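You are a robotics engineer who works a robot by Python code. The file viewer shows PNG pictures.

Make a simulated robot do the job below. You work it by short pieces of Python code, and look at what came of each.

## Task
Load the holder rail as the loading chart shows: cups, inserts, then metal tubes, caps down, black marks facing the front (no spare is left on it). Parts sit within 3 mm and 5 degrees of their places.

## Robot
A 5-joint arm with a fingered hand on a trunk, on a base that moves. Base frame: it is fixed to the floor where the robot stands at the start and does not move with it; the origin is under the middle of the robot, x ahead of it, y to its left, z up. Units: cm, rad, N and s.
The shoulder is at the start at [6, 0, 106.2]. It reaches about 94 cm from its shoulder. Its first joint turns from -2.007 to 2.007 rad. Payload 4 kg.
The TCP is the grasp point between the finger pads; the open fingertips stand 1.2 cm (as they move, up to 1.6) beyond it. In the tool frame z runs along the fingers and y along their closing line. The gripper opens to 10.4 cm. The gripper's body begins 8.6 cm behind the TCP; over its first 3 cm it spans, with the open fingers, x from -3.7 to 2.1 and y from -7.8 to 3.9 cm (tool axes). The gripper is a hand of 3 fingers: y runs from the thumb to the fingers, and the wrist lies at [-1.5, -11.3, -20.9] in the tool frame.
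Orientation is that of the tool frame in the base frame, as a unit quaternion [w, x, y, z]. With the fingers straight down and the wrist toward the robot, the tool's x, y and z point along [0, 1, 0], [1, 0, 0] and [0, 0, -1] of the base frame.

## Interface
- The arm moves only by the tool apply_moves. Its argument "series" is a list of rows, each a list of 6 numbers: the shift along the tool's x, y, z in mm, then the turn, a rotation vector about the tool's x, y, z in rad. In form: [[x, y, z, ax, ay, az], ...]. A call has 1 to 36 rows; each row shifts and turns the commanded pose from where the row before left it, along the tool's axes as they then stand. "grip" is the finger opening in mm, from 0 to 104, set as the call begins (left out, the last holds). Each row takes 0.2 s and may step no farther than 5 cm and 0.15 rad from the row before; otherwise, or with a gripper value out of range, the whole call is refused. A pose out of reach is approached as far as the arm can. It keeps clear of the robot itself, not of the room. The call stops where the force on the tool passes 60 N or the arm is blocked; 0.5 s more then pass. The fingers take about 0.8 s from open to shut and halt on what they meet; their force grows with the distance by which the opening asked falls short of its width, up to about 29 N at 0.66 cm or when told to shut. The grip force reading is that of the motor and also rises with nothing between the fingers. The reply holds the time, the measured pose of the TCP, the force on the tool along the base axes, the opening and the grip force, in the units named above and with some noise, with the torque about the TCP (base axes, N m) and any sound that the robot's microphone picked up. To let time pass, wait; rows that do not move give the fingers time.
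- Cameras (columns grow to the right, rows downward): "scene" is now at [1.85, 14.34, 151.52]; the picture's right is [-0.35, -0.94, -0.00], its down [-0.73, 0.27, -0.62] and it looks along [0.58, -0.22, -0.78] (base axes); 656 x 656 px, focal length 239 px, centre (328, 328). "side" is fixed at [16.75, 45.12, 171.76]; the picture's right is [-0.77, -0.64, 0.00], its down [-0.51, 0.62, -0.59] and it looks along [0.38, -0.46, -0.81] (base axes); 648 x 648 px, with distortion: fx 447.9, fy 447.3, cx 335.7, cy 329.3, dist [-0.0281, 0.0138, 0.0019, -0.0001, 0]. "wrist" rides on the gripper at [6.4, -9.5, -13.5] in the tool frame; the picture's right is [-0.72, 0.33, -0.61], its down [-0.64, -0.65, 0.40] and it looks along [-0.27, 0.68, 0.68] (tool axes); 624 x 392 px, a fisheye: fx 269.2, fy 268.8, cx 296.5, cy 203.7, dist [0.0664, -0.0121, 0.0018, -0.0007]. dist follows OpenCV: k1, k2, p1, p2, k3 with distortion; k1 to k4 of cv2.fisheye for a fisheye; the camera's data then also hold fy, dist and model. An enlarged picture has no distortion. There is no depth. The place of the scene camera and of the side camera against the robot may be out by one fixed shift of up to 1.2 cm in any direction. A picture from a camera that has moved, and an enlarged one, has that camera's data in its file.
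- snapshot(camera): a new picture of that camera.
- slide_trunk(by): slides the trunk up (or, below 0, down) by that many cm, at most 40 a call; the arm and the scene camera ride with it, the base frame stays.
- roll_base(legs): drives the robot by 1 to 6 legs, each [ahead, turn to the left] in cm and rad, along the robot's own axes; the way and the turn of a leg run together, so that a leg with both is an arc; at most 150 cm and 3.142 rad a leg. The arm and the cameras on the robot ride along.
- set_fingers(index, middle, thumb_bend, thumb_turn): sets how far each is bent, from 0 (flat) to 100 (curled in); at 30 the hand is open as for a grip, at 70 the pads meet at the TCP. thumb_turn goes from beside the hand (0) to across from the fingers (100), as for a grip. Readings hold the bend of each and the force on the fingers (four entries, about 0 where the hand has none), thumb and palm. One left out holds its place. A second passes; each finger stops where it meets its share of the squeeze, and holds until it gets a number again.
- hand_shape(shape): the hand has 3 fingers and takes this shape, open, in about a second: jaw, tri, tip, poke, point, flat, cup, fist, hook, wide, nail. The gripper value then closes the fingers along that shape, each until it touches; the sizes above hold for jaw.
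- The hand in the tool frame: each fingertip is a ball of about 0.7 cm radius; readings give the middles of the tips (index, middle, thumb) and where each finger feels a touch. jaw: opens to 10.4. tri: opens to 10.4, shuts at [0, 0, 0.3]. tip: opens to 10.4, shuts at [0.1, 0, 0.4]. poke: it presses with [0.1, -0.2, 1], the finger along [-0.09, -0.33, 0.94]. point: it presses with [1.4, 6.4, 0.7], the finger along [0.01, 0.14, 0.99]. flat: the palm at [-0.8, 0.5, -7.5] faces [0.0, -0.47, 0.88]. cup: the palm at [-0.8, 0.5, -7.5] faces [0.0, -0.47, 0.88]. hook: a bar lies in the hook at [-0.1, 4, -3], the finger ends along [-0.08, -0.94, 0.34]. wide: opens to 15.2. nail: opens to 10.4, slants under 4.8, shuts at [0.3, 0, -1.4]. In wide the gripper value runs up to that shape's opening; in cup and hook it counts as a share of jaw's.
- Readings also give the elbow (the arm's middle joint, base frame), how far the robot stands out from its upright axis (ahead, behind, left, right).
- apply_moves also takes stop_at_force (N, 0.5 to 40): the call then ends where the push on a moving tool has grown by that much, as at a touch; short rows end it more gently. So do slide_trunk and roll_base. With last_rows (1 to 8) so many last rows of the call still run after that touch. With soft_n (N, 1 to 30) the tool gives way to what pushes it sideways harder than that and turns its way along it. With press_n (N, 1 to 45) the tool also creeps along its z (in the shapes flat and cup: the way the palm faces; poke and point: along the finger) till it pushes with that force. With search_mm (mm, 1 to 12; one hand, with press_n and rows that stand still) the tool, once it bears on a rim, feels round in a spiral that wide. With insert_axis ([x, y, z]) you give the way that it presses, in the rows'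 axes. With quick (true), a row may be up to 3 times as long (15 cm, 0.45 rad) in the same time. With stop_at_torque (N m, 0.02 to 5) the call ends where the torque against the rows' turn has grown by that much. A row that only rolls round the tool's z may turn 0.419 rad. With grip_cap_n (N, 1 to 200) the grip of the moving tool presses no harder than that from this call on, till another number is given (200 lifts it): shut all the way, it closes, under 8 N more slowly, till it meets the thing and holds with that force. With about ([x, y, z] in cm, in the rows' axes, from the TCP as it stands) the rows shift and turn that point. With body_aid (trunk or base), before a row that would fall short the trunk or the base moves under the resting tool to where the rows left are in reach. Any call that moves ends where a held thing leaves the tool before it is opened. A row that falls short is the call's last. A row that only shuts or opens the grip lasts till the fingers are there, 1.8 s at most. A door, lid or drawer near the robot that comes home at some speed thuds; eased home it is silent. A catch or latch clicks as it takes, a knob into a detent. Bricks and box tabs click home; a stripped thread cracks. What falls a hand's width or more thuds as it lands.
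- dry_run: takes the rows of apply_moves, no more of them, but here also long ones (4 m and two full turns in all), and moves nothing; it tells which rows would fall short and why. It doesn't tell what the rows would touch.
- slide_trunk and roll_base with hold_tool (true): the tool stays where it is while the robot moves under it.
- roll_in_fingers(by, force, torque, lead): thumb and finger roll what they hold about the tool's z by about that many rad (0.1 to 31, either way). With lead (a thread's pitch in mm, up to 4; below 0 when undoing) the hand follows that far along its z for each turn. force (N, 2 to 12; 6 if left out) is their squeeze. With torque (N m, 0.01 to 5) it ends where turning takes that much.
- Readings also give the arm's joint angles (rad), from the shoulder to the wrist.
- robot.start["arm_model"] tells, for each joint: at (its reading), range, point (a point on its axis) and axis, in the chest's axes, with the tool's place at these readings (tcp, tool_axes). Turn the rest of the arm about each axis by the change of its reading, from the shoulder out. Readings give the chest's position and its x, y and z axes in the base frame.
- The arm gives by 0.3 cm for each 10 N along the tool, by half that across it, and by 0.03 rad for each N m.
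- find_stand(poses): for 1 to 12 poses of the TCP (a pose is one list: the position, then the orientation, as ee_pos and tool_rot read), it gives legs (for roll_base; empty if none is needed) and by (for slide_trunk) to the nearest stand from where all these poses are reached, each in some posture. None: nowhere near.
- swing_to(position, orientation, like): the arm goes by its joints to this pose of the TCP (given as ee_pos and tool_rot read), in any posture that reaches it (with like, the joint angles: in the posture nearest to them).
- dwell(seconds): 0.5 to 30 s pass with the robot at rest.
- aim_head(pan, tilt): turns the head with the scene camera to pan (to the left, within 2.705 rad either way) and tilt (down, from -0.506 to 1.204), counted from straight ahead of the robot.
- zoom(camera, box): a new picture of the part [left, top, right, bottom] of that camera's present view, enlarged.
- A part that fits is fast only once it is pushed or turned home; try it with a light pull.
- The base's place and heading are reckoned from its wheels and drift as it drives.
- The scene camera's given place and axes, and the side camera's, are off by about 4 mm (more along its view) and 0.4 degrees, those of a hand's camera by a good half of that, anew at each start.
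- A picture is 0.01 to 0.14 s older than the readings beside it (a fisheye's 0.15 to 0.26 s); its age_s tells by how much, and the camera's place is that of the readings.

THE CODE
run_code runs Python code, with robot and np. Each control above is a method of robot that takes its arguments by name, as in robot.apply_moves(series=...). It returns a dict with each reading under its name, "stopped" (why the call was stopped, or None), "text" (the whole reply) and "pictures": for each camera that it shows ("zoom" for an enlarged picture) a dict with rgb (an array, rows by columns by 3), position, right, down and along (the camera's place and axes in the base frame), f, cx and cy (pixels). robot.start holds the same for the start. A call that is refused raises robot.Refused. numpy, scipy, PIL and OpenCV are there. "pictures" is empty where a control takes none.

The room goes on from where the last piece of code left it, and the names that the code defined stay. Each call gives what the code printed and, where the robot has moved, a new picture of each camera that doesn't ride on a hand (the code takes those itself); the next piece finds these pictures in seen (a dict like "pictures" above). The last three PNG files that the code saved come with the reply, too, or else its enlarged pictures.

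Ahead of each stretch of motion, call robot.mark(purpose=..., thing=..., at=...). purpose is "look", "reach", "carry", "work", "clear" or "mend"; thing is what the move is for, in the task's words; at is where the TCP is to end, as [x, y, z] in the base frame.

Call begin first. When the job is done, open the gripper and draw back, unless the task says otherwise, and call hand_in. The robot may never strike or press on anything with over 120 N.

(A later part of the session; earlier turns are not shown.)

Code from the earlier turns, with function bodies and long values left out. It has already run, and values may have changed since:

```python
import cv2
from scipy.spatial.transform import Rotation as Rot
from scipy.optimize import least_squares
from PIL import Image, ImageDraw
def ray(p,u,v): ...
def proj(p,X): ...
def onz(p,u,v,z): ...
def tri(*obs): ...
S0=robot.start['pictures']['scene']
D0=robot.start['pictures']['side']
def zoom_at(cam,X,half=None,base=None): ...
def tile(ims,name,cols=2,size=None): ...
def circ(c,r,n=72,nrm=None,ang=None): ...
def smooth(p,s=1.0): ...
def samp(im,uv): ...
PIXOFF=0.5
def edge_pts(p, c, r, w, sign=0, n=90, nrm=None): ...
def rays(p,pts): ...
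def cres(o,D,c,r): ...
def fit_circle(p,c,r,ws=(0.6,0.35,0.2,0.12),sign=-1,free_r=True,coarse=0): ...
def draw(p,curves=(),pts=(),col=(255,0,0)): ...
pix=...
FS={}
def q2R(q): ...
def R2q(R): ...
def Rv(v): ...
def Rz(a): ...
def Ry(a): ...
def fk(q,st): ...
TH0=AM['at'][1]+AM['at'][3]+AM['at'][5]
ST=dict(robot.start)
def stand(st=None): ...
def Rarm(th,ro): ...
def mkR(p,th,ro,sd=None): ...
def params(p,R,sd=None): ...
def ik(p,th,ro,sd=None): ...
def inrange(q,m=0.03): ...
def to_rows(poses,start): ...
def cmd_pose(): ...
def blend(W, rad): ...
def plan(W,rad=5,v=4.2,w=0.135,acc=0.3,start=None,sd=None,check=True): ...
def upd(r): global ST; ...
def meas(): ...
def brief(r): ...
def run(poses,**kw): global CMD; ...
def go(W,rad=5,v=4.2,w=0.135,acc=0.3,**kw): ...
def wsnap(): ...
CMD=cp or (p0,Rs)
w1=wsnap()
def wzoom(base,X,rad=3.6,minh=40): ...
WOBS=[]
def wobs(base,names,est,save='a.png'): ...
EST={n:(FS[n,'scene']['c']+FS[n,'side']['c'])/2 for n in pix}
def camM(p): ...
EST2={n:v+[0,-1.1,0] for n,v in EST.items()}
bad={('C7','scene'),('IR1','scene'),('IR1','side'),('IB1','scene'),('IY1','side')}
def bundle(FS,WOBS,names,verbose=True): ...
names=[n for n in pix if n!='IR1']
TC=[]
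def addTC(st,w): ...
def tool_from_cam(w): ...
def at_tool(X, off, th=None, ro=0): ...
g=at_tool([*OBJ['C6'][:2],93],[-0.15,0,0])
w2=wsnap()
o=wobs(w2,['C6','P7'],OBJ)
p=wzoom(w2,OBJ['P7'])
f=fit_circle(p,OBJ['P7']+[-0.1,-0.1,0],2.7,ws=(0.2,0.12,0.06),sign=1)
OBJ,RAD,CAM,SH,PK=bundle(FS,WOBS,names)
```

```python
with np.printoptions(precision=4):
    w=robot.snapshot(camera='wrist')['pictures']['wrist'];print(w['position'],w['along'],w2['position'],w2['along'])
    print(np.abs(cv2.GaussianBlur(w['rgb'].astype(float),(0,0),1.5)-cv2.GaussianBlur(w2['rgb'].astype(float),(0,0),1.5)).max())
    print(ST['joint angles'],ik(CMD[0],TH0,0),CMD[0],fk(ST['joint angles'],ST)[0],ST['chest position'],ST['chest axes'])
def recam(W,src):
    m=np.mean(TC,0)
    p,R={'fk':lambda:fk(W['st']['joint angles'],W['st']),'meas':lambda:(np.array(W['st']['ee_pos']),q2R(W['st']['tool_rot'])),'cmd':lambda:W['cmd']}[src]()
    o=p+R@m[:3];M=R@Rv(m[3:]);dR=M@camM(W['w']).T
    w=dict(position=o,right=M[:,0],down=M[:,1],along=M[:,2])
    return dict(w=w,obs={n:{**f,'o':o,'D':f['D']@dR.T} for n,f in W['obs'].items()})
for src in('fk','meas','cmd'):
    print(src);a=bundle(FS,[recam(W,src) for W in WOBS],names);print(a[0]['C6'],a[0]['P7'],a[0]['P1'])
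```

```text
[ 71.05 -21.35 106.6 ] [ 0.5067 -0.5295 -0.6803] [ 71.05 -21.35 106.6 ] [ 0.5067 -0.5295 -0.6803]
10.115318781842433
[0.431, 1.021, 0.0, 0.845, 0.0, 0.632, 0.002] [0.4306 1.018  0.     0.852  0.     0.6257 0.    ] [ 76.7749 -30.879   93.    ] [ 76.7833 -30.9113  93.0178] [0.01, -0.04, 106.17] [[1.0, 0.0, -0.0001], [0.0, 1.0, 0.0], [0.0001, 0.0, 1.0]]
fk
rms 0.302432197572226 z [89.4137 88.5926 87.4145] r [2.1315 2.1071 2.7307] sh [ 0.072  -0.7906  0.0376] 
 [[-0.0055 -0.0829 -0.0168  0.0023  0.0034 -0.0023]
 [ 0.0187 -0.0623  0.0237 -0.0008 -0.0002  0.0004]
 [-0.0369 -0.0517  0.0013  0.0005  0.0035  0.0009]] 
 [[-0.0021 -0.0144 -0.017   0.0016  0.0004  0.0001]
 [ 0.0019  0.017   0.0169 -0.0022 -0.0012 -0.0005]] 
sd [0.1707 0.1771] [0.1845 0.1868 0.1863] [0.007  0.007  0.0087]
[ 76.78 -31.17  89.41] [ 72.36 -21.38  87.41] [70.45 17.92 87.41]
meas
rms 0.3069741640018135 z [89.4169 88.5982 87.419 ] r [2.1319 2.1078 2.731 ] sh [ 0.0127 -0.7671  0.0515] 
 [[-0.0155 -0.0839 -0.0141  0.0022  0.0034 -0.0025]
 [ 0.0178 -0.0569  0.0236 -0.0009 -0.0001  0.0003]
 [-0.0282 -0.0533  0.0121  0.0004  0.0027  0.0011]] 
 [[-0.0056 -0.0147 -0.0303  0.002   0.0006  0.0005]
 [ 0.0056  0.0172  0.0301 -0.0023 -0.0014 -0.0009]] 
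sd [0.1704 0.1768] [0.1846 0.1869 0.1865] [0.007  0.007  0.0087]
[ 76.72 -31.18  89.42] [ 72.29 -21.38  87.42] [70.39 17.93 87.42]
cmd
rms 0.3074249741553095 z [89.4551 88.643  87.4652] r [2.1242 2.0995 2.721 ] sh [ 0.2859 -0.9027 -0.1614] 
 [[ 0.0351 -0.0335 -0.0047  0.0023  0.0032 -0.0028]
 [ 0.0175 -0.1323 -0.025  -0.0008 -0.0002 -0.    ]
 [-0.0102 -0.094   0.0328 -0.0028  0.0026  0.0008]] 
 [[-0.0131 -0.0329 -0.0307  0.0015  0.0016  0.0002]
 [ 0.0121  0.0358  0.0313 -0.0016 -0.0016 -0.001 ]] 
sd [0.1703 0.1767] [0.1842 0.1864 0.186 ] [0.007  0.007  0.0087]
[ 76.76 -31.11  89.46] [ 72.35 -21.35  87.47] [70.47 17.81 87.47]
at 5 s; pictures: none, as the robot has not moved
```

```python
WB=[recam(W,'fk') for W in WOBS]
OBJ,RAD,CAM,SH,PK=bundle(FS,WB,names,verbose=False)
_m=np.mean(TC,0);MP=_m[:3]+Rv(_m[3:])@CAM[2,:3];MR=Rv(_m[3:])@Rv(CAM[2,3:])
print(MP)
def tool(st=None): st=st or ST; return fk(st['joint angles'],st)
def fixcam(p,pose=None):
    P,R=pose or tool();M=R@MR
    q=dict(p);q.update(position=P+R@MP,right=M[:,0],down=M[:,1],along=M[:,2]);return q
def still(n=1): return [CMD]*n
g=at_tool([*OBJ['C6'][:2],88.0],[-0.15,0,0])
r=go([g],v=2.5,acc=0.4)
r=run(still(1),grip=0,grip_cap_n=15)
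print(r['text'])
w3=fixcam(wsnap())
p=fixcam(wzoom(w3,OBJ['C6'],4.5))
f=fit_circle(p,OBJ['C6'],RAD[0],ws=(0.25,0.15,0.08),coarse=0.5);P,R=tool();print(f['c'],f['r'],f['n'],f['rms'],R.T@(f['c']-P))
Image.fromarray(draw(p,pts=[f['pts']])).save('a.png')
```

```text
[  6.48  -9.27 -13.58]
t 6.3 stop None p [76.81, -31.03, 88.01] F [-0.2, 0.6, -0.4] T [-0.01, 0.03, -0.03] w 7.34 gf 0.0
t 8.6 stop None p [76.81, -31.03, 87.99] F [0.1, -0.1, 0.7] T [-0.02, -0.01, -0.02] w 3.41 gf 15.4
clock: 8.6
ee_pos: [76.81, -31.03, 87.99]
tool_rot: [0.0, 0.842, 0.539, -0.001]
contact_force: [0.1, -0.1, 0.7]
mean force: [-0.03, 0.02, 0.17]
ft_torque: [-0.02, -0.01, -0.02]
grip_width: 3.41
grip_force: 15.4
shape: jaw
bend: [58.0, 59.0, 55.0, 100.0]
finger forces: [10.3, 5.2, 0.1, 0.0, 15.4, 0.0]
fingertips: [[0.7, 2.11, 0.35], [-1.11, 2.21, 0.44], [0.06, -2.92, 0.36]]
touch: [[0.49, 1.82, 0.41], [-0.88, 1.67, 0.49], [0.02, -2.38, 0.32]]
joint angles: [0.433, 1.08, 0.0, 0.878, 0.0, 0.539, 0.0]
elbow: [34.85, -13.4, 118.98]
joints allow a turn about the tool's z of: [0.0, 0.0]
trunk travel left (down, up): [-57.5, 41.5]
robot x, y, heading: [0.2, -0.11, -0.004]
stands out: [82.0, 28.6, 32.6, 35.4]
chest position: [0.02, -0.04, 106.17]
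chest axes: [[1.0, 0.0, -0.0002], [0.0, 1.0, 0.0001], [0.0002, -0.0001, 1.0]]
head pan, tilt: [-0.356, 0.899]
[ 76.81 -31.1   89.41] 2.118149767553932 54 0.013129152836445614 [-0.    0.04 -1.43]
at 9 s; pictures: scene, side, a.png
```

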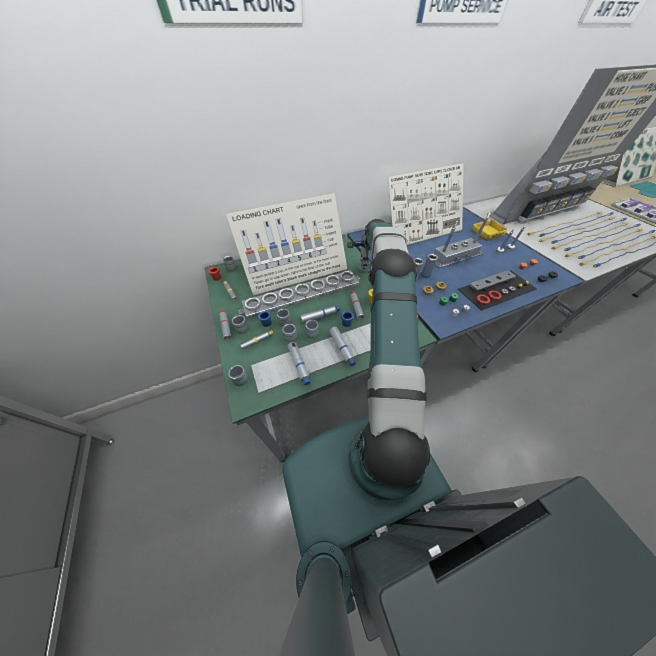

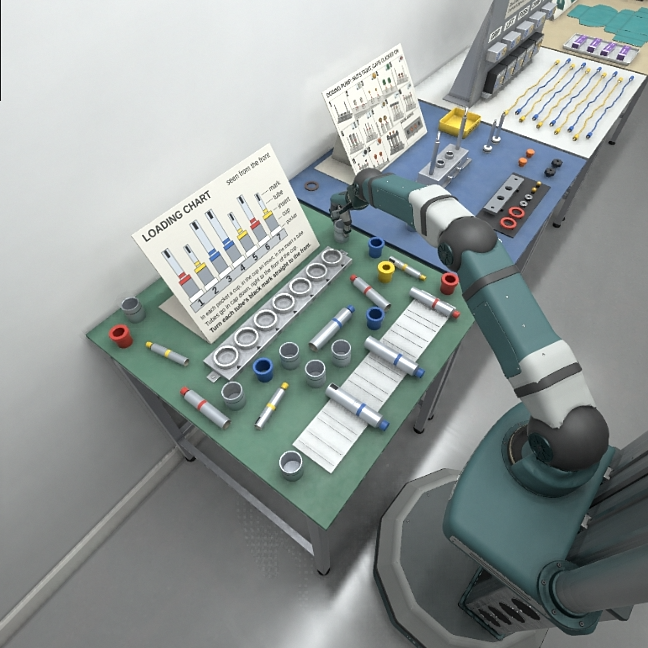

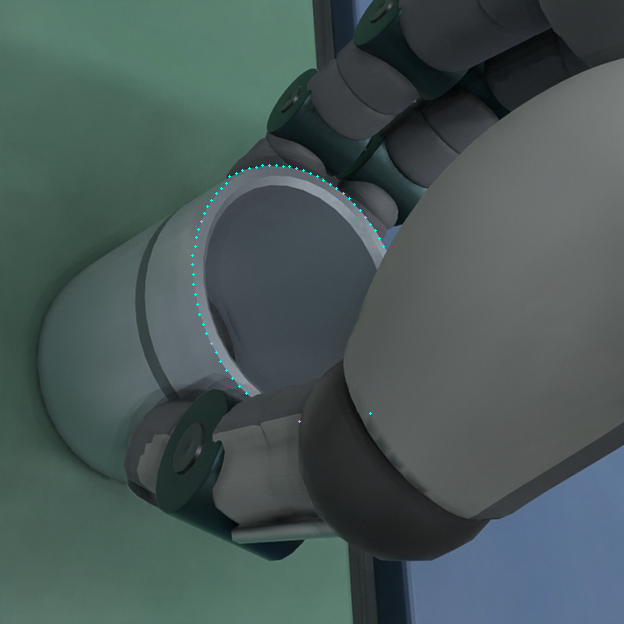

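```python
def scan(p,c,r,hs,half=1,sign=0):
    # edge strength along the half of a circle that faces (half=1) or is turned from (-1) the camera, over heights hs
    im=smooth(p);d=np.array(p['position'])[:2]-c[:2];a0=np.arctan2(d[1],d[0])+(0 if half==1 else np.pi)
    ang=a0+np.linspace(-0.6,0.6,25)
    col=np.array([samp(im,proj(p,circ([c[0],c[1],h],r,ang=ang))-PIXOFF).mean(0) for h in hs])
    g=np.gradient(col.sum(1),hs);m=np.linalg.norm(np.gradient(col,hs,axis=0),axis=1)
    return [(round(hs[i],2),int(g[i])) for i in range(1,len(hs)-1) if m[i]>m[i-1] and m[i]>=m[i+1] and m[i]>0.12*m.max()]
def fixfixed(p,cam):
    k=0 if cam=='scene' else 1;R=Rv(CAM[k,3:]);q=dict(p)
    q.update(position=np.array(p['position'])+CAM[k,:3]+SH,right=R@p['right'],down=R@p['down'],along=R@p['along']);return q
hs=np.arange(83,90,0.02)
print('cup wrist',scan(p,f['c'],2.2,hs))
for cam,b,h in(('scene',S0,20),('side',D0,28)):
    for n,r_,half in(('C2',2.2,1),('C1',2.2,1),('IB1',1.8,1),('IB1',2.2,1),('IB2',1.8,1),('P3',2.8,1),('P3',2.25,-1),('C2',1.85,-1)):
        q=fixfixed(zoom_at(cam,OBJ[n]-[0,-.8,2],h,b),cam)
        print(cam,n,r_,scan(q,OBJ[n],r_,hs,half))
def rscan(p,c,rs):
    im=smooth(p);col=np.array([samp(im,proj(p,circ(c,r,72))-PIXOFF).mean(0) for r in rs])
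    g=np.gradient(col.sum(1),rs);m=np.linalg.norm(np.gradient(col,rs,axis=0),axis=1)
    return [(round(rs[i],3),int(g[i])) for i in range(1,len(rs)-1) if m[i]>m[i-1] and m[i]>=m[i+1] and m[i]>0.1*m.max()]
for n in('C2','C4','P3','IB1','IB2','IR2','IY1'):
    q=fixfixed(zoom_at('side',OBJ[n]-[0,-.8,2],28,D0),'side');print(n,rscan(q,OBJ[n],np.arange(0.5,3,0.01)))
```

```text
cup wrist [(np.float64(84.32), -235), (np.float64(84.46), 451), (np.float64(87.86), -950), (np.float64(88.16), 1055), (np.float64(89.52), 922), (np.float64(89.76), -1820)]
scene C2 2.2 [(np.float64(84.26), -341), (np.float64(87.84), -631), (np.float64(88.14), 696), (np.float64(89.52), 1701), (np.float64(89.8), -1180)]
scene C1 2.2 [(np.float64(84.26), -551), (np.float64(84.4), 363), (np.float64(87.84), -805), (np.float64(88.12), 813), (np.float64(89.48), 1326), (np.float64(89.7), -1621)]
scene IB1 1.8 [(np.float64(84.2), -440), (np.float64(87.16), 436), (np.float64(88.0), 467), (np.float64(88.24), 550), (np.float64(88.74), -1618)]
scene IB1 2.2 [(np.float64(84.68), -401), (np.float64(87.64), 427), (np.float64(88.48), 496), (np.float64(88.72), 588), (np.float64(89.2), -1128)]
scene IB2 1.8 [(np.float64(84.18), -298), (np.float64(87.12), 279), (np.float64(87.96), 252), (np.float64(88.22), 546), (np.float64(88.76), -1470)]
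scene P3 2.8 [(np.float64(83.12), -211), (np.float64(83.82), 258), (np.float64(84.34), 579), (np.float64(84.4), 599), (np.float64(84.72), -913), (np.float64(84.9), -488), (np.float64(86.04), -355), (np.float64(87.48), 1460), (np.float64(87.84), -1365)]
scene P3 2.25 [(np.float64(83.04), -382), (np.float64(86.0), -498), (np.float64(87.26), 1898), (np.float64(87.54), 458), (np.float64(87.86), -2277), (np.float64(88.4), -380), (np.float64(88.86), 980)]
scene C2 1.85 [(np.float64(83.32), 579), (np.float64(84.38), -222), (np.float64(84.46), -222), (np.float64(84.84), -570), (np.float64(89.28), 995), (np.float64(89.58), 918), (np.float64(89.82), -1462)]
side C2 2.2 [(np.float64(87.84), -467), (np.float64(88.14), 480), (np.float64(89.62), 3001)]
side C1 2.2 [(np.float64(84.3), -492), (np.float64(84.44), 324), (np.float64(87.86), -871), (np.float64(88.16), 946), (np.float64(89.56), 2588), (np.float64(89.86), -1856)]
side IB1 1.8 [(np.float64(84.22), -497), (np.float64(86.96), 380), (np.float64(87.8), 519), (np.float64(88.08), 953), (np.float64(88.88), -1083), (np.float64(89.52), -204)]
side IB1 2.2 [(np.float64(84.92), -412), (np.float64(87.64), 433), (np.float64(88.48), 609), (np.float64(88.76), 1058), (np.float64(89.52), -806)]
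side IB2 1.8 [(np.float64(84.2), -431), (np.float64(84.38), 55), (np.float64(87.08), 433), (np.float64(87.92), 409), (np.float64(88.18), 872), (np.float64(88.78), -1907)]
side P3 2.8 [(np.float64(85.68), -294), (np.float64(86.04), -809), (np.float64(87.5), 2372), (np.float64(88.0), -1358)]
side P3 2.25 [(np.float64(86.0), -822), (np.float64(87.24), 2707), (np.float64(87.58), 1013), (np.float64(88.02), -2016)]
side C2 1.85 [(np.float64(84.82), -1144), (np.float64(89.26), 609), (np.float64(89.7), 2468)]
C2 [(np.float64(1.89), -799), (np.float64(1.96), 6874), (np.float64(2.13), -7816)]
C4 [(np.float64(1.79), 766), (np.float64(1.96), 4583), (np.float64(2.13), -5559)]
P3 [(np.float64(2.14), 1071), (np.float64(2.38), 1786), (np.float64(2.73), -3773)]
IB1 [(np.float64(1.47), 919), (np.float64(1.61), 838), (np.float64(1.69), 1555), (np.float64(2.1), -1788), (np.float64(2.25), -314)]
IB2 [(np.float64(1.45), 677), (np.float64(1.68), 1344), (np.float64(2.1), -1488), (np.float64(2.27), -139)]
IR2 [(np.float64(1.17), 708), (np.float64(1.44), 1864), (np.float64(2.1), -1796)]
IY1 [(np.float64(0.88), 737), (np.float64(0.98), 411), (np.float64(1.01), 413), (np.float64(1.14), 1661), (np.float64(2.1), -2097), (np.float64(2.24), -185), (np.float64(2.28), -272)]
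at 9 s; pictures: 117_zoom.png, 118_zoom.png, 119_zoom.png
```

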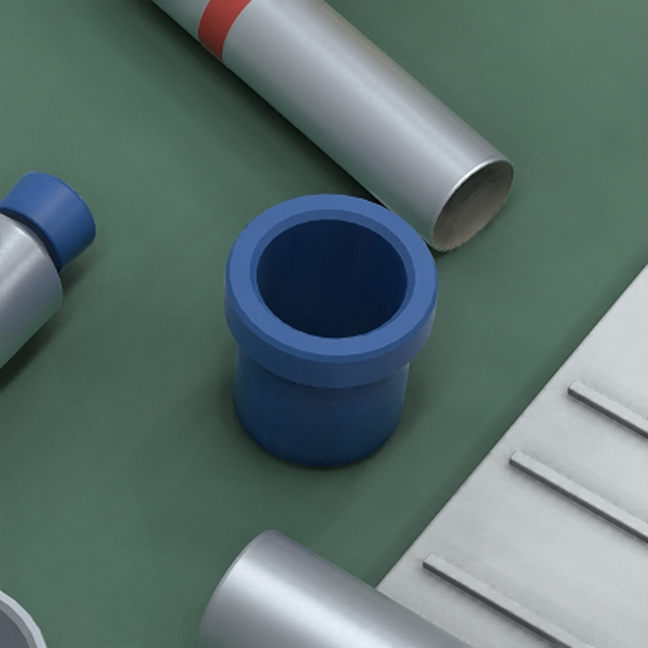

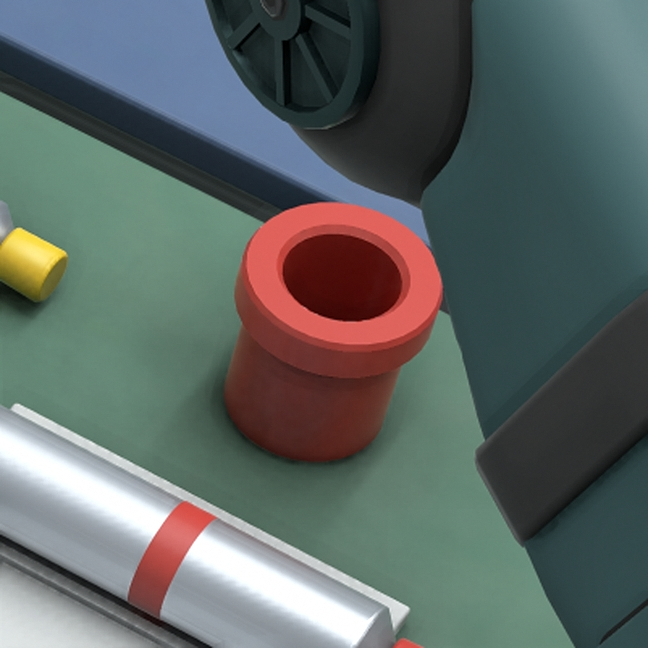

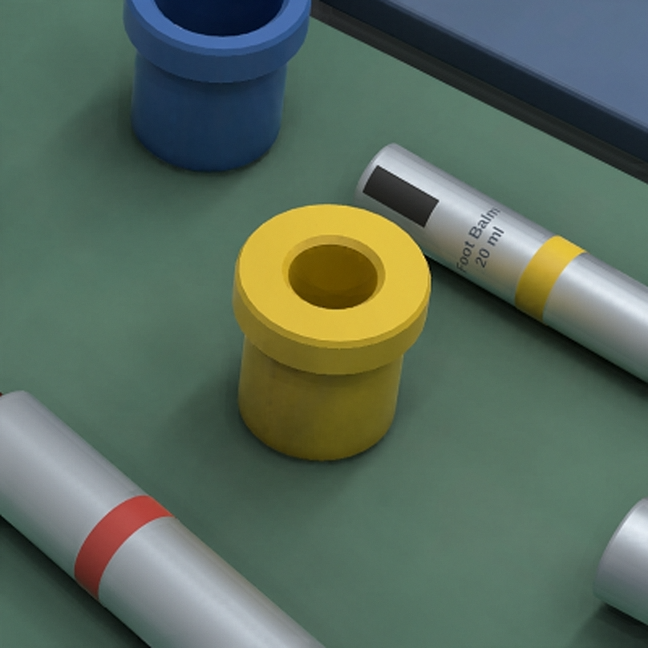

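```python
np.set_printoptions(legacy='1.25')
ZTAB=84.2
def basis(n):
    n=np.array(n,float)/np.linalg.norm(n);e1=np.cross([0,1,0] if abs(n[1])<0.9 else [1,0,0],n);e1/=np.linalg.norm(e1);return e1,np.cross(n,e1),n
def model_pts(model,c,n,o):
    e1,e2,n=basis(n);P=[];Tn=[];Sg=[]
    d=o-c;dh=d-n*(d@n);a0=np.arctan2(dh@e2,dh@e1);D=np.linalg.norm(dh)
    for m in model:
        if m[0]=='circ':
            _,r,h,part,sg=m
            lim=np.arccos(min(r/D,0.95))*0.9
            ang={'all':np.linspace(0,2*np.pi,60,endpoint=False),'near':a0+np.linspace(-lim,lim,25),'far':a0+np.pi+np.linspace(-1.3,1.3,25)}[part]
            P.append(c+h*n+r*(np.outer(np.cos(ang),e1)+np.outer(np.sin(ang),e2)));Tn.append(np.outer(-np.sin(ang),e1)+np.outer(np.cos(ang),e2));Sg+=[sg]*len(ang)
        else:
            _,r,h0,h1=m;k=max(4,int(abs(h1-h0)*5))
            for s in(-1,1):
                a=a0+s*np.arccos(min(r/D,0.999))
                P.append(c+np.outer(np.linspace(h0,h1,k),n)+r*(np.cos(a)*e1+np.sin(a)*e2));Tn.append(np.tile(n,(k,1)));Sg+=[0]*k
    return np.vstack(P),np.vstack(Tn),np.array(Sg)
def track(pics,model,c,n=(0,0,1),free=(1,1,1,1,1),ws=(0.3,0.18,0.1,0.06),prior=(0.5,0.5,0.5,0.1,0.1),masks=None):
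    # fits centre and axis of a round body to edges; free: across (2), along the axis, tilt (2)
    pics=pics if isinstance(pics,list) else [pics]
    c0_=np.array(c,float);e1,e2,n0=basis(n);fr=np.array(free,bool);x=np.zeros(5)
    def pose(x): return c0_+x[0]*e1+x[1]*e2+x[2]*n0,(n0+x[3]*e1+x[4]*e2)/np.linalg.norm(n0+x[3]*e1+x[4]*e2)
    for w in ws:
        data=[]
        for j,p in enumerate(pics):
            o=np.array(p['position']);im=smooth(p);H,W=im.shape[:2]
            P,Tn,Sg=model_pts(model,*pose(x),o);uv=proj(p,P);t=proj(p,P+0.01*Tn)-uv;t/=np.linalg.norm(t,axis=1)[:,None];N=np.stack([-t[:,1],t[:,0]],1)
            V=(P-o)/np.linalg.norm(P-o,axis=1)[:,None];B=np.cross(V,Tn);B/=np.linalg.norm(B,axis=1)[:,None]
            dn=((proj(p,P+0.01*B)-uv)*N).sum(1)/0.01;N*=np.sign(dn)[:,None];sc=np.abs(dn)
            ss=np.linspace(-w,w,41);G=uv[:,None]+N[:,None]*(sc[:,None]*ss)[...,None]
            col=np.mean([samp(im,G+k*t[:,None]-PIXOFF) for k in(-2,0,2)],0);g=np.gradient(col,axis=1)/(sc[:,None,None]*(ss[1]-ss[0]))
            m=np.linalg.norm(g,axis=2);m=np.where(Sg[:,None]==0,m,np.maximum(Sg[:,None]*g.sum(2),0)/1.7)
            mw=m*np.exp(-0.5*(ss/(0.9*w))**2);k=mw[:,1:-1].argmax(1)+1;i=np.arange(len(P))
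            ok=(mw[i,k]>=mw[i,k-1])&(mw[i,k]>=mw[i,k+1])&(m[i,k]>1.2)&(uv[:,0]>6)&(uv[:,0]<W-6)&(uv[:,1]>6)&(uv[:,1]<H-6)
            if masks is not None and masks[j] is not None: ok&=~masks[j](P)
            data.append((p,o,G[i,k],N,sc,ok))
        def res(y,full=False):
            z=x.copy();z[fr]=y;out=[]
            for p,o,E,N,sc,ok in data:
                e=((proj(p,model_pts(model,*pose(z),o)[0])-E)*N).sum(1)/sc
                out.append(e if full else e[ok])
            return out if full else np.r_[np.concatenate(out),0.03*y/np.array(prior)[fr]]
        s=least_squares(res,x[fr],loss='cauchy',f_scale=max(w/5,0.02));x[fr]=s.x
    E=res(x[fr],True);ims=[];ng=0;nt=0
    for (p,o,Ed,N,sc,ok),e in zip(data,E):
        gd=ok&(np.abs(e)<0.035);ng+=gd.sum();nt+=len(gd)
        ims.append(draw(p,[model_pts(model,*pose(x),o)[0][~gd]],[Ed[gd]]))
    c,n=pose(x);return dict(c=c,n=n,good=int(ng),tot=nt,ims=ims)
M_CUP=[('circ',2.13,0,'all',0),('circ',1.96,0,'all',0),('circ',2.2,-1.56,'near',0),('circ',2.2,-1.26,'near',0),('circ',2.2,-5.1,'near',0),('sil',2.2,-4.9,-0.4)]
M_POC=[('circ',2.73,0,'all',0),('circ',2.38,0,'all',0)]
def behind_cyl(o,c,n,r,h0,h1):
    def f(P):
        t=np.linspace(0.5,0.995,60)[None,:,None];Q=o+(P[:,None]-o)*t-c;h=Q@n
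        return ((np.linalg.norm(Q-h[...,None]*n,axis=2)<r)&(h>h0)&(h<h1)).any(1)
    return f
def hand_mask(pose=None):
    P0,R=pose or tool();o=P0+R@MP;tips=np.array(ST['fingertips']);th=tips[2]
    segs=[(th,th+[0,-0.9,-2.2],0.95),(th+[0,-0.9,-2.2],[0.3,-4.3,-5.2],1.0),([0.3,-4.3,-5.2],[0.2,-2.3,-9],1.75)]
    def f(P):
        t=np.linspace(0.3,0.99,80)[None,:,None];Q=(o+(P[:,None]-o)*t-P0)@R;m=np.zeros(len(P),bool)
        for a,b,r in segs:
            a=np.array(a,float);b=np.array(b,float);u=np.clip((Q-a)@(b-a)/((b-a)@(b-a)),0,1)
            m|=(np.linalg.norm(Q-a-u[...,None]*(b-a),axis=2)<r).any(1)
        return m
    return f
t=track(p,M_CUP,f['c'],masks=[hand_mask()]);P,R=tool();print(R.T@(t['c']-P),R.T@t['n'],t['good'],t['tot'])
im0=t['ims'][0]
OFF=R.T@(t['c']-P)
robot.mark(purpose='carry',thing='cup to pocket 7',at=[*OBJ['P7'][:2],89.8])
g=at_tool([*OBJ['P7'][:2],92.0],[OFF[0],OFF[1],0])
r=go([[*CMD[0][:2],94],[*g[:2],94],g],rad=[(2.5,4),(4,1.8)],v=3.5)
def look_held(off,model,target,tmodel,body,save='a.png',rad=4.2):
    w=fixcam(wsnap());P,R=tool()
    c=P+R@off;p=fixcam(wzoom(w,(c+target)/2,rad));hm=hand_mask()
    t=track(p,model,c,-R[:,2],masks=[hm])
    bc=behind_cyl(p['position'],t['c'],t['n'],*body)
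    u=track(p,tmodel,target,free=(1,1,0,0,0),masks=[lambda X:hm(X)|bc(X)])
    bot=t['c']+t['n']*body[1]
    print('held',R.T@(t['c']-P),'axis',t['n'],t['good'],t['tot'],'| bottom',bot,'target',u['c'],u['good'],u['tot'],'err',(u['c']-bot)[:2])
    if save: tile(t['ims']+u['ims'],save)
    return t,u,bot
t,u,bot=look_held(OFF,M_CUP,OBJ['P7'],M_POC,(2.25,-5.2,0))
Image.fromarray(im0).save('b.png')
```

```text
[-0.06  0.11 -1.34] [ 0.01 -0.   -1.  ] 137 239
t 10.7 stop None p [72.39, -21.32, 92.01] F [0.3, -0.2, -1.3] T [0.02, -0.03, -0.02] w 3.25 gf 15.2
held [-0.07  0.05 -1.35] axis [0. 0. 1.] 138 239 | bottom [ 72.34 -21.38  88.05] target [ 72.45 -21.26  87.41] 29 120 err [0.11 0.12]
at 11 s; pictures: scene, side, a.png, b.png
```

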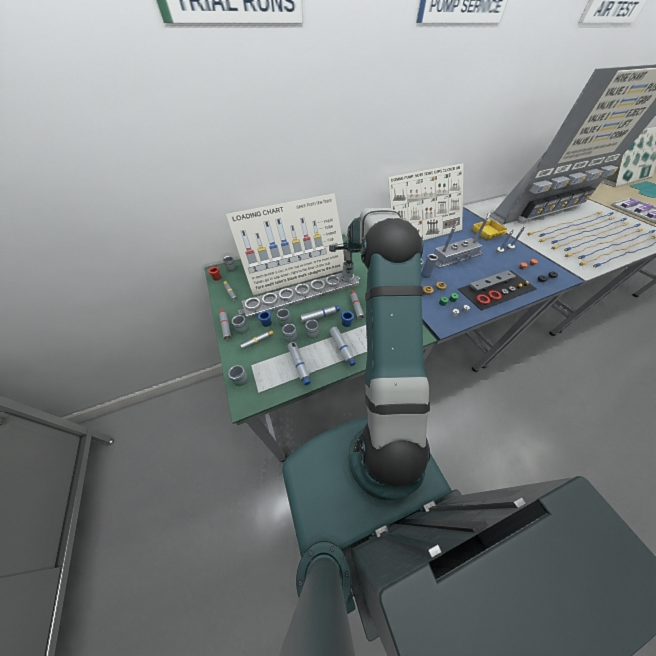

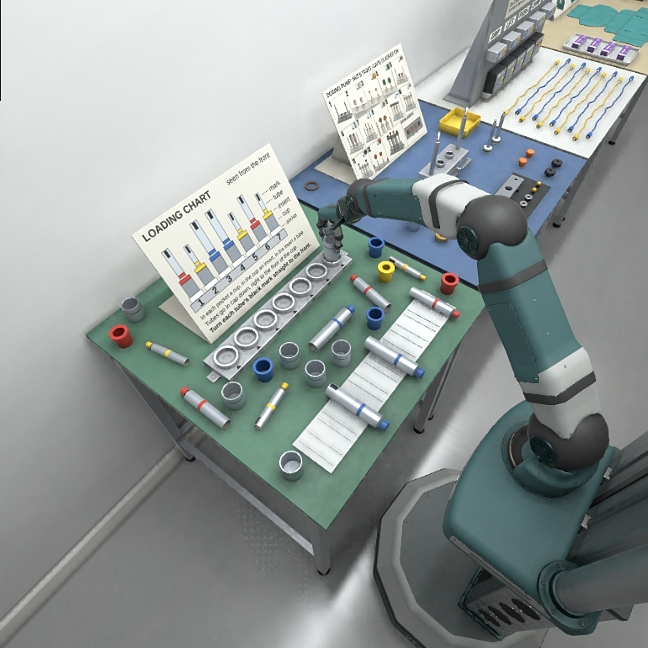

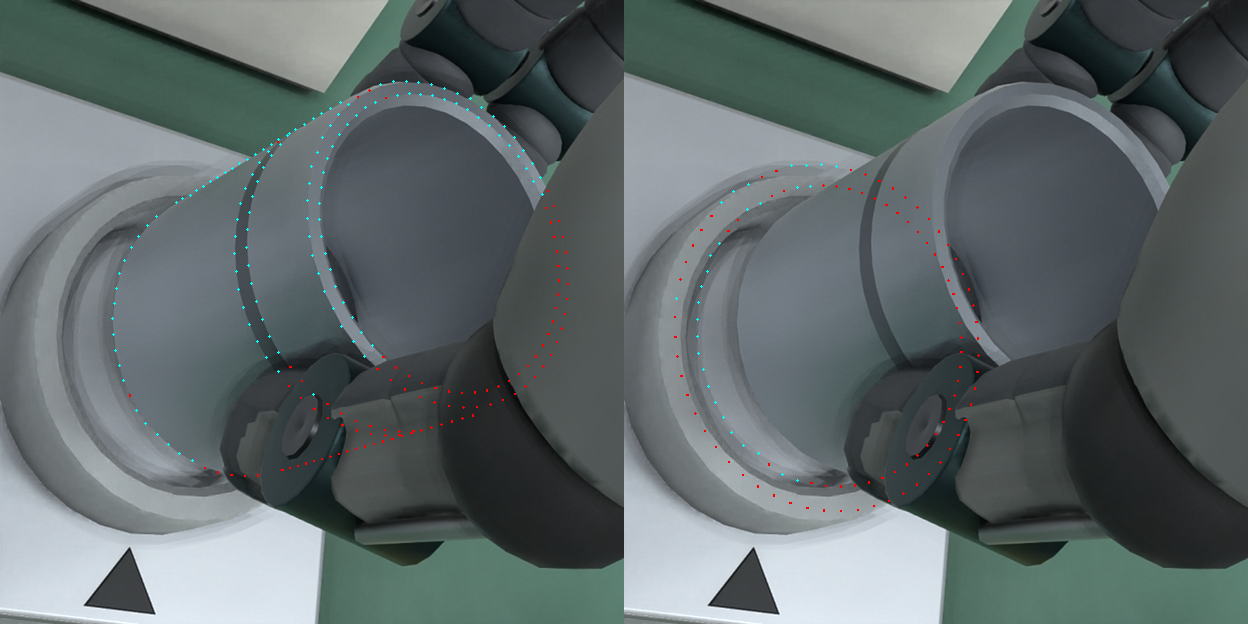

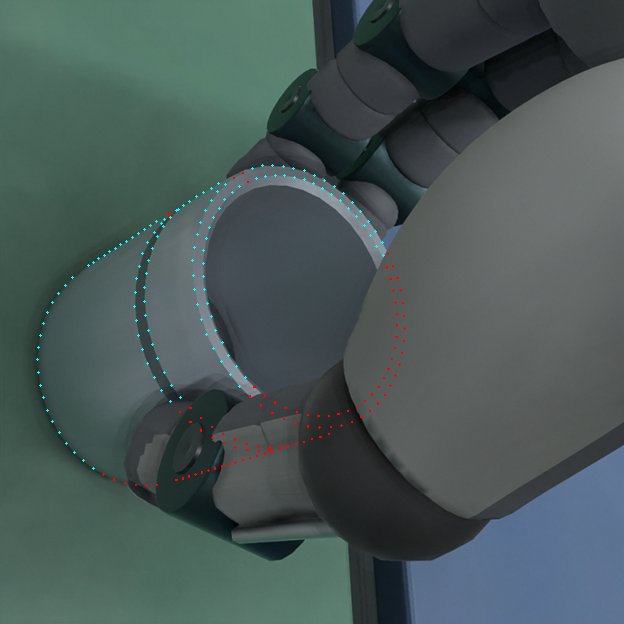

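```python
def coarse(pics,model,c,n=(0,0,1),span=0.5,step=0.04,masks=None,axes=None,clip=5):
    pics=pics if isinstance(pics,list) else [pics]
    e1,e2,n=basis(n);c=np.array(c,float)
    if axes is not None: e1,e2=axes
    g=np.arange(-span,span+1e-6,step);S=np.zeros((len(g),len(g)))
    for j,p in enumerate(pics):
        o=np.array(p['position']);im=smooth(p,1.5).astype(np.float32)
        gx=np.gradient(im,axis=1);gy=np.gradient(im,axis=0)
        P,Tn,Sg=model_pts(model,c,n,o)
        if masks is not None and masks[j] is not None: k=~masks[j](P);P,Tn=P[k],Tn[k]
        uv=proj(p,P);t=proj(p,P+0.01*Tn)-uv;t/=np.linalg.norm(t,axis=1)[:,None]
        Dd=(g[:,None,None]*e1+g[None,:,None]*e2).reshape(-1,3)
        U=proj(p,(P[None]+Dd[:,None]).reshape(-1,3)).reshape(len(Dd),len(P),2)-PIXOFF
        m=np.linalg.norm(-t[None,:,1,None]*samp(gx,U)+t[None,:,0,None]*samp(gy,U),axis=2)
        S+=np.minimum(m,clip).mean(1).reshape(S.shape)
    i,j=np.unravel_index(S.argmax(),S.shape);return c+g[i]*e1+g[j]*e2
M_POC=[('circ',2.73,0,'all',0),('circ',2.38,0,'all',0),('circ',2.79,-1.4,'near',0),('circ',2.26,-0.14,'far',0)]
def find(p,model,c,mask=None,span=0.5,free=(1,1,0,0,0)):
    c=coarse(p,model,c,span=span,step=max(0.04,span/16),masks=[mask]);return track(p,model,c,free=free,ws=(0.1,0.07,0.05),masks=[mask])
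def look_held(off,model,target,tmodel,body,save='a.png',rad=4.2,span=0.5):
    w=fixcam(wsnap());P,R=tool()
    c=P+R@off;p=fixcam(wzoom(w,0.35*c+0.65*np.array(target),rad));hm=hand_mask()
    c=coarse(p,model,c,-R[:,2],span=span,masks=[hm])
    t=track(p,model,c,-R[:,2],masks=[hm],ws=(0.2,0.12,0.08,0.05))
    bc=behind_cyl(p['position'],t['c'],t['n'],*body)
    u=find(p,tmodel,target,lambda X:hm(X)|bc(X),span)
    bot=t['c']+t['n']*body[1]
    print('held',R.T@(t['c']-P),'axis',t['n'],t['good'],t['tot'],'| bottom',bot,'target',u['c'],u['good'],u['tot'],'err',(u['c']-bot)[:2])
    if save: tile(t['ims']+u['ims'],save)
    t['w']=w
    return t,u,bot
t,u,bot=look_held(OFF,M_CUP,OBJ['P7'],M_POC,(2.25,-5.2,0))
p6=fixcam(wzoom(t['w'],OBJ['P6']));v=find(p6,M_POC,OBJ['P6']);print(v['c'],OBJ['P6'],v['good'],v['c']-OBJ['P6']+OBJ['P7'])
Image.fromarray(v['ims'][0]).save('b.png')
```

```text
held [-0.07  0.06 -1.35] axis [0. 0. 1.] 140 239 | bottom [ 72.34 -21.39  88.04] target [ 72.25 -21.07  87.41] 77 170 err [-0.09  0.32]
[ 71.85 -14.55  87.41] [ 72.03 -14.83  87.41] 120 [ 72.17 -21.1   87.41]
at 11 s; pictures: a.png, b.png
```

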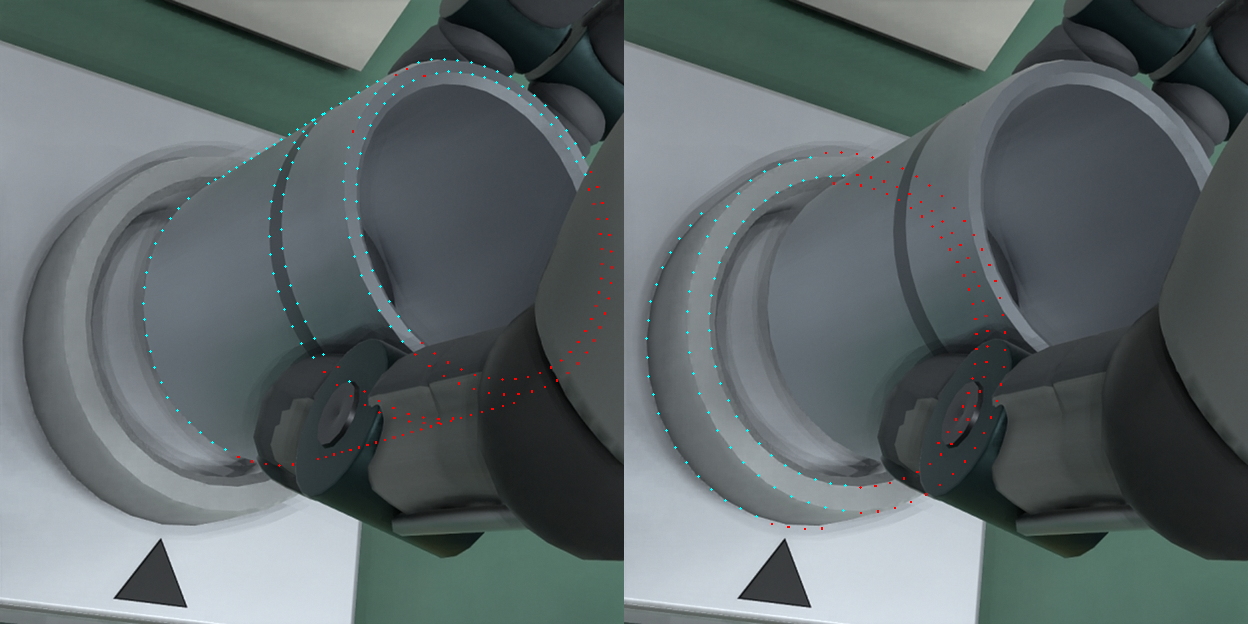

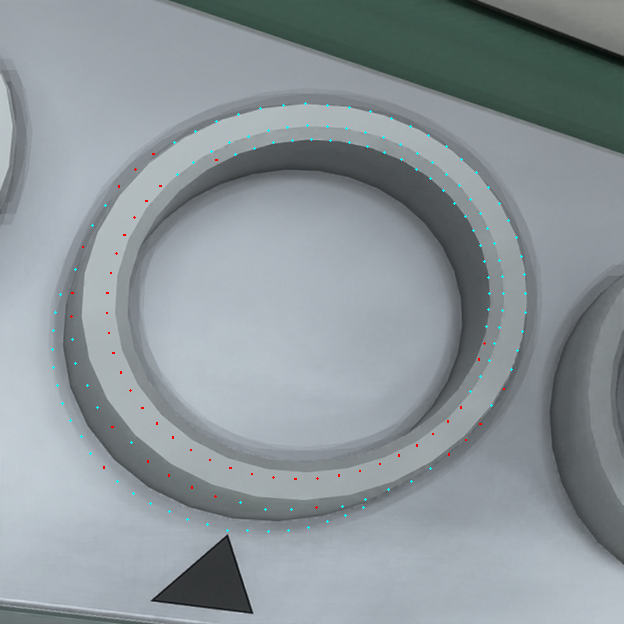

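```python
def ring_centre(p,c,rs=(2.7,2.35),span=0.5,mask=None,scales=np.arange(0.95,1.051,0.01)):
    # centre of concentric level circles, with their size left free
    im=smooth(p,1.2);gx=np.gradient(im,axis=1);gy=np.gradient(im,axis=0);c=np.array(c,float)
    ang=np.linspace(0,2*np.pi,48,endpoint=False);U=np.stack([np.cos(ang),np.sin(ang),0*ang],1);Tn=np.stack([-np.sin(ang),np.cos(ang),0*ang],1)
    Uv=np.vstack([r*U for r in rs]);Tn=np.vstack([Tn]*len(rs))
    if mask is not None: k=~mask(c+Uv);Uv,Tn=Uv[k],Tn[k]
    t=proj(p,c+Uv+.01*Tn)-proj(p,c+Uv);t/=np.linalg.norm(t,axis=1)[:,None]
    def score(X,clip):
        Q=c+X[:,None,2:3]*Uv[None];Q[...,:2]+=X[:,None,:2]
        W=proj(p,Q.reshape(-1,3)).reshape(len(X),-1,2)-PIXOFF
        m=np.linalg.norm(-t[None,:,1,None]*samp(gx,W)+t[None,:,0,None]*samp(gy,W),axis=2);return np.log1p(m/clip).mean(1)
    g=np.arange(-span,span+1e-6,0.04);X=np.array([[a,b,s] for a in g for b in g for s in scales]);x=X[score(X,2).argmax()]
    for st in(0.015,0.005):
        g=np.arange(-3,4)*st;X=x+np.array([[a,b,s/2.5] for a in g for b in g for s in g]);x=X[score(X,4).argmax()]
    cc=c+[x[0],x[1],0];return cc,x[2],draw(p,[cc+x[2]*Uv])
def obs_ray(p,c): d=c-np.array(p['position']);return d/np.linalg.norm(d)
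RO=[]  # per hand picture: tool pose and rays to rim centres, in the camera's own axes
def add_rays(pose,items):
    RO.append(dict(pose=pose,rays={n:camM(p).T@obs_ray(p,c) for n,p,c in items}))
ims=[]
W=WOBS[0];RO.append(dict(pose=tool(W['st']),rays={n:camM(W['w']).T@obs_ray(W['w'],f['c']) for n,f in W['obs'].items()}))
W=WOBS[1];q=fixcam(w2,tool(W['st']));it=[('C6',W['w'],W['obs']['C6']['c'])]
c,s,im=ring_centre(q,OBJ['P7']);print('P7 in w2',c,s);it.append(('P7',q,c));ims.append(im[200:392,0:250]);add_rays(tool(W['st']),it)
it=[];wn=t['w']
for n in('P6','P5','IB3'):
    q=fixcam(wzoom(wn,OBJ[n]));c,s,im=ring_centre(q,OBJ[n],(2.7,2.35) if n[0]=='P' else (2.1,1.68));print(n,c,s);it.append((n,q,c));ims.append(im)
tile(ims,'a.png',2,600)
```

```text
P7 in w2 [ 72.27 -21.34  87.41] 1.002
P6 [ 71.91 -14.57  87.41] 0.992
P5 [71.61 -8.15 87.41] 0.992
IB3 [ 65.71 -31.55  88.59] 0.986
at 11 s; pictures: a.png
```

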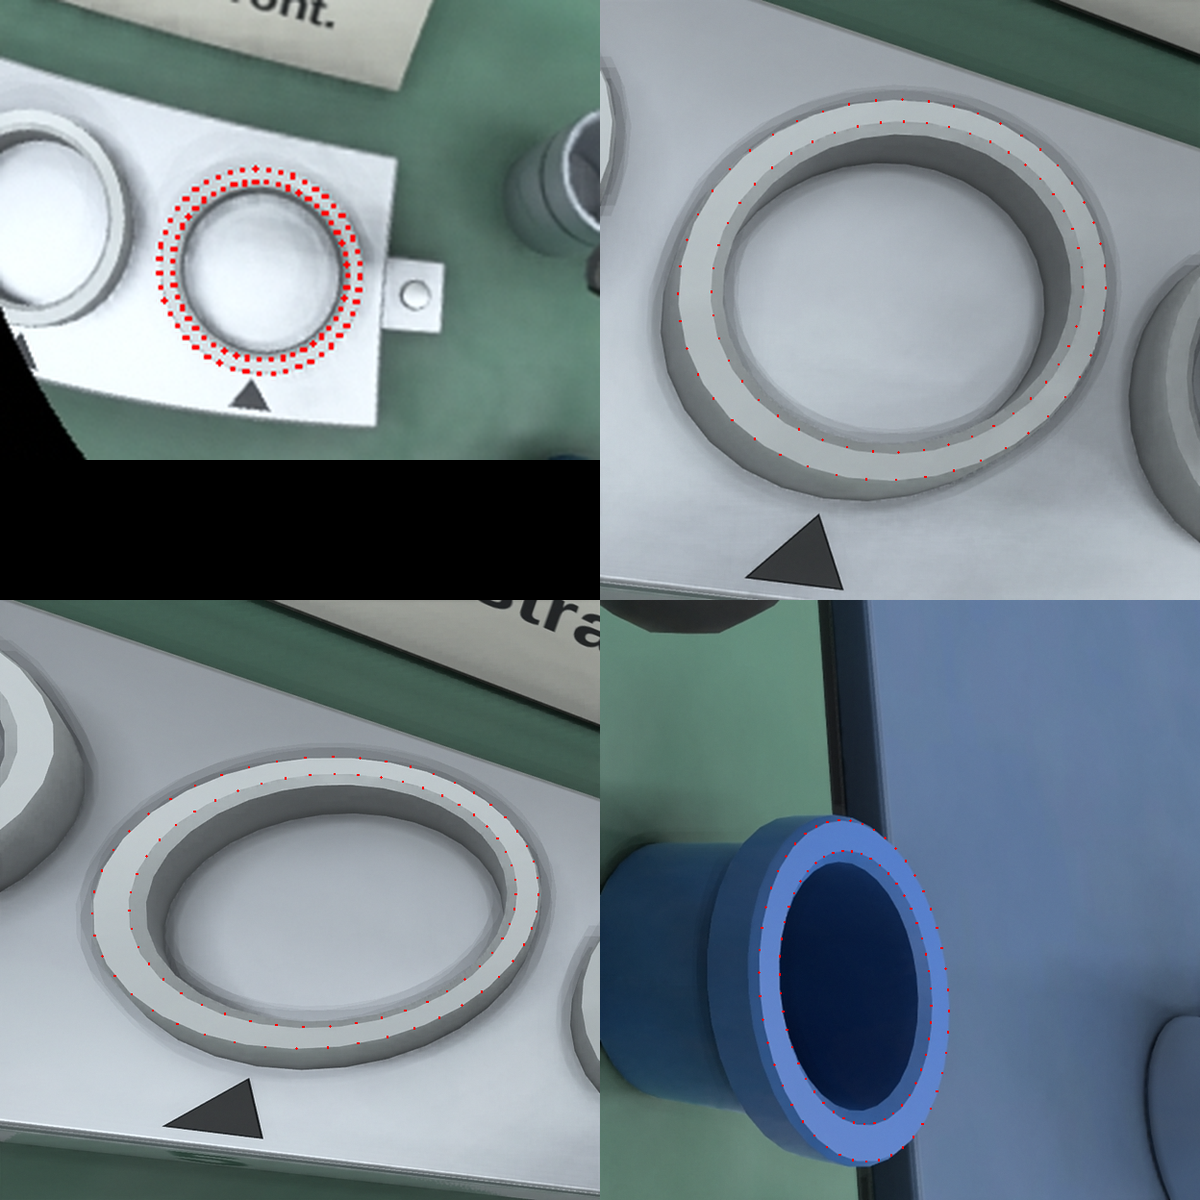

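```python
add_rays(tool(),it)
MP0=np.array([6.42,-9.4,-13.55]);MR0=Rv(np.mean(TC,0)[3:])
def bundle2(names,verbose=True,psd=0.06,rsd=0.002):
    idx={n:i for i,n in enumerate(names)};N=len(names);K=len(RO);ty={'C':0,'I':1,'P':2}
    def unpack(x): return x[:2*N].reshape(N,2),x[2*N:2*N+3],x[2*N+3:2*N+21].reshape(3,6),x[2*N+21:2*N+24],x[2*N+24:].reshape(K,6)
    def rr(o,d,X): v=X-o;return v-d*(v@d)
    def res(x):
        xy,z,cam,sh,pk=unpack(x);out=[];X=lambda n:np.r_[xy[idx[n]],z[ty[n[0]]]];Rc=[Rv(cam[k,3:]) for k in range(3)]
        for (n,c),f in FS.items():
            if (n,c) in bad or n not in idx: continue
            k=0 if c=='scene' else 1;d=f['c']-f['o']
            out.append(rr(f['o']+cam[k,:3]+sh,Rc[k]@d/np.linalg.norm(d),X(n))/0.012)
        for j,W in enumerate(RO):
            P,R=W['pose'];R=Rv(pk[j,3:])@R;P=P+pk[j,:3]
            for n,d in W['rays'].items():
                if n in idx: out.append(rr(P+R@(MP0+cam[2,:3]),R@MR0@Rc[2]@d,X(n))/0.015)
        out+=[cam[:2,:3].ravel()/0.3,cam[:2,3:].ravel()/0.005,cam[2,:3]/0.17,cam[2,3:]/0.003,sh/0.7,pk[:,:3].ravel()/psd,pk[:,3:].ravel()/rsd]
        return np.concatenate(out)
    x0=np.r_[np.array([EST[n][:2] for n in names]).ravel(),89.4,88.6,87.4,np.zeros(21+6*K)]
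    s=least_squares(res,x0,x_scale='jac');sd=np.sqrt(np.diag(np.linalg.pinv(s.jac.T@s.jac)))
    xy,z,cam,sh,pk=unpack(s.x)
    if verbose:
        with np.printoptions(precision=4):
            print('rms',np.sqrt(np.mean(s.fun**2)),'max',np.abs(s.fun).max(),'z',z,'sh',sh,'\n',cam,'\n',pk,'\nsd',unpack(sd)[0][0],unpack(sd)[1])
    return {n:np.r_[xy[idx[n]],z[ty[n[0]]]] for n in names},cam,sh,pk
O2_,CAM2,SH2,PK2=bundle2(names)
for n,v in O2_.items(): print(n,v)
print(np.linalg.norm(O2_['P7']-O2_['P1'])/6)
with np.printoptions(precision=4): print(tool(),meas(),CMD,ST['joint angles'],ik(CMD[0],TH0,0),sep='\n');w=robot.snapshot(camera='wrist')['pictures']['wrist'];addTC(ST,w);print(TC[-2:])
```

```text
rms 0.3460283597127415 max 2.0043309423928664 z [89.1219 88.2951 87.1435] sh [-0.417  -0.594  -0.0655] 
 [[-0.0603 -0.1383 -0.0032  0.0015  0.0034 -0.0011]
 [-0.0163  0.0292 -0.0088 -0.0021 -0.0003  0.0017]
 [-0.0557 -0.0341 -0.0013 -0.0024  0.001  -0.0015]] 
 [[-0.0461  0.0221 -0.0448 -0.0005  0.001   0.0005]
 [ 0.0466  0.0429 -0.075   0.0003 -0.0006 -0.0018]
 [ 0.0025 -0.0607  0.1203 -0.0003  0.0006  0.001 ]] 
sd [0.176  0.1849] [0.1887 0.1907 0.1911]
C1 [61.43 23.8  89.12]
C2 [41.68 27.03 89.12]
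C3 [59.2   8.81 89.12]
C4 [51.7   8.63 89.12]
C5 [50.73  0.92 89.12]
C6 [ 76.57 -31.17  89.12]
C7 [97.9  23.42 89.12]
IR2 [ 43.11 -33.34  88.3 ]
IB1 [61.23 15.12 88.3 ]
IB2 [ 50.97 -12.19  88.3 ]
IB3 [ 65.47 -32.12  88.3 ]
IY1 [ 57.98 -26.3   88.3 ]
P1 [70.09 18.1  87.14]
P2 [70.43 11.54 87.14]
P3 [70.76  4.97 87.14]
P4 [71.09 -1.6  87.14]
P5 [71.42 -8.17 87.14]
P6 [ 71.75 -14.74  87.14]
P7 [ 72.07 -21.31  87.14]
6.576922975497069
(array([ 72.3033, -21.289 ,  91.8958]), array([[ 0.3244,  0.9459, -0.0038],
       [ 0.9459, -0.3244, -0.0001],
       [-0.0013, -0.0035, -1.    ]]))
(array([ 72.39, -21.32,  92.01]), array([[ 0.325 ,  0.9457, -0.0044],
       [ 0.9457, -0.325 , -0.0007],
       [-0.0021, -0.004 , -1.    ]]))
(array([ 72.2668, -21.2873,  92.    ]), array([[ 0.326 ,  0.9454,  0.    ],
       [ 0.9454, -0.326 ,  0.    ],
       [ 0.    ,  0.    , -1.    ]]))
[0.332, 0.761, 0.0, 1.358, 0.0, 0.38, -0.002]
[0.3322 0.757  0.     1.3636 0.     0.3751 0.    ]
[array([  6.4231,  -9.3119, -13.3468,  -0.677 ,   0.8391,   2.3453]), array([  6.4375,  -9.2108, -13.4602,  -0.678 ,   0.8382,   2.3456])]
at 11 s; pictures: none, as the robot has not moved
```

```python
OBJ.update(O2_);CAM,SH=CAM2,SH2
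MP=MP0+CAM[2,:3];MR=MR0@Rv(CAM[2,3:]);ZTAB=OBJ['C1'][2]-5.2
def shifted(p,d): q=dict(p);q['position']=np.array(p['position'])-d;return q
def find3(pics,model,c,masks,span=0.5,dz=(-0.4,-0.2,0,0.2,0.4),n=(0,0,1)):
    best=None
    for z in dz:
        cc=coarse(pics,model,np.array(c)+[0,0,z],span=span,step=max(0.05,span/12),masks=masks)
        u=track(pics,model,cc,free=(1,1,1,0,0),ws=(0.1,0.06),masks=masks)
        if best is None or u['good']>best['good']: best=u
    return track(pics,model,best['c'],free=(1,1,1,0,0),ws=(0.06,0.05),masks=masks)
def look_held(off,model,target,tmodel,body,nb=(),save='a.png',rad=4.2,span=0.5):
    w=fixcam(wsnap());P,R=tool()
    c=P+R@off;p=fixcam(wzoom(w,0.35*c+0.65*np.array(target),rad));hm=hand_mask()
    c=coarse(p,model,c,-R[:,2],span=span,masks=[hm])
    t=track(p,model,c,-R[:,2],masks=[hm],ws=(0.2,0.12,0.08,0.05))
    bc=behind_cyl(p['position'],t['c'],t['n'],*body)
    pics=[p];masks=[lambda X:hm(X)|bc(X)]
    for X in nb:
        pics.append(shifted(fixcam(wzoom(w,X)),X-target));masks.append(None)
    u=find3(pics,tmodel,target,masks,span)
    bot=t['c']+t['n']*body[1]
    print('held',R.T@(t['c']-P),'axis',t['n'],t['good'],t['tot'],'| bottom',bot,'target',u['c'],u['good'],u['tot'],'err',(u['c']-bot))
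    if save: tile(t['ims']+u['ims'],save,2,550)
    t['w']=w
    return t,u,bot
t,u,bot=look_held(OFF,M_CUP,OBJ['P7'],M_POC,(2.25,-5.2,0))
t,u,bot=look_held(OFF,M_CUP,OBJ['P7'],M_POC,(2.25,-5.2,0),nb=[OBJ['P6']])
```

```text
held [-0.19 -0.15 -1.28] axis [0. 0. 1.] 136 239 | bottom [ 72.08 -21.43  87.97] target [ 72.1  -21.22  86.99] 85 170 err [ 0.01  0.21 -0.99]
held [-0.19 -0.15 -1.28] axis [0.01 0.   1.  ] 135 239 | bottom [ 72.08 -21.43  87.97] target [ 72.11 -21.24  86.95] 255 340 err [ 0.02  0.19 -1.02]
at 11 s; pictures: a.png
```

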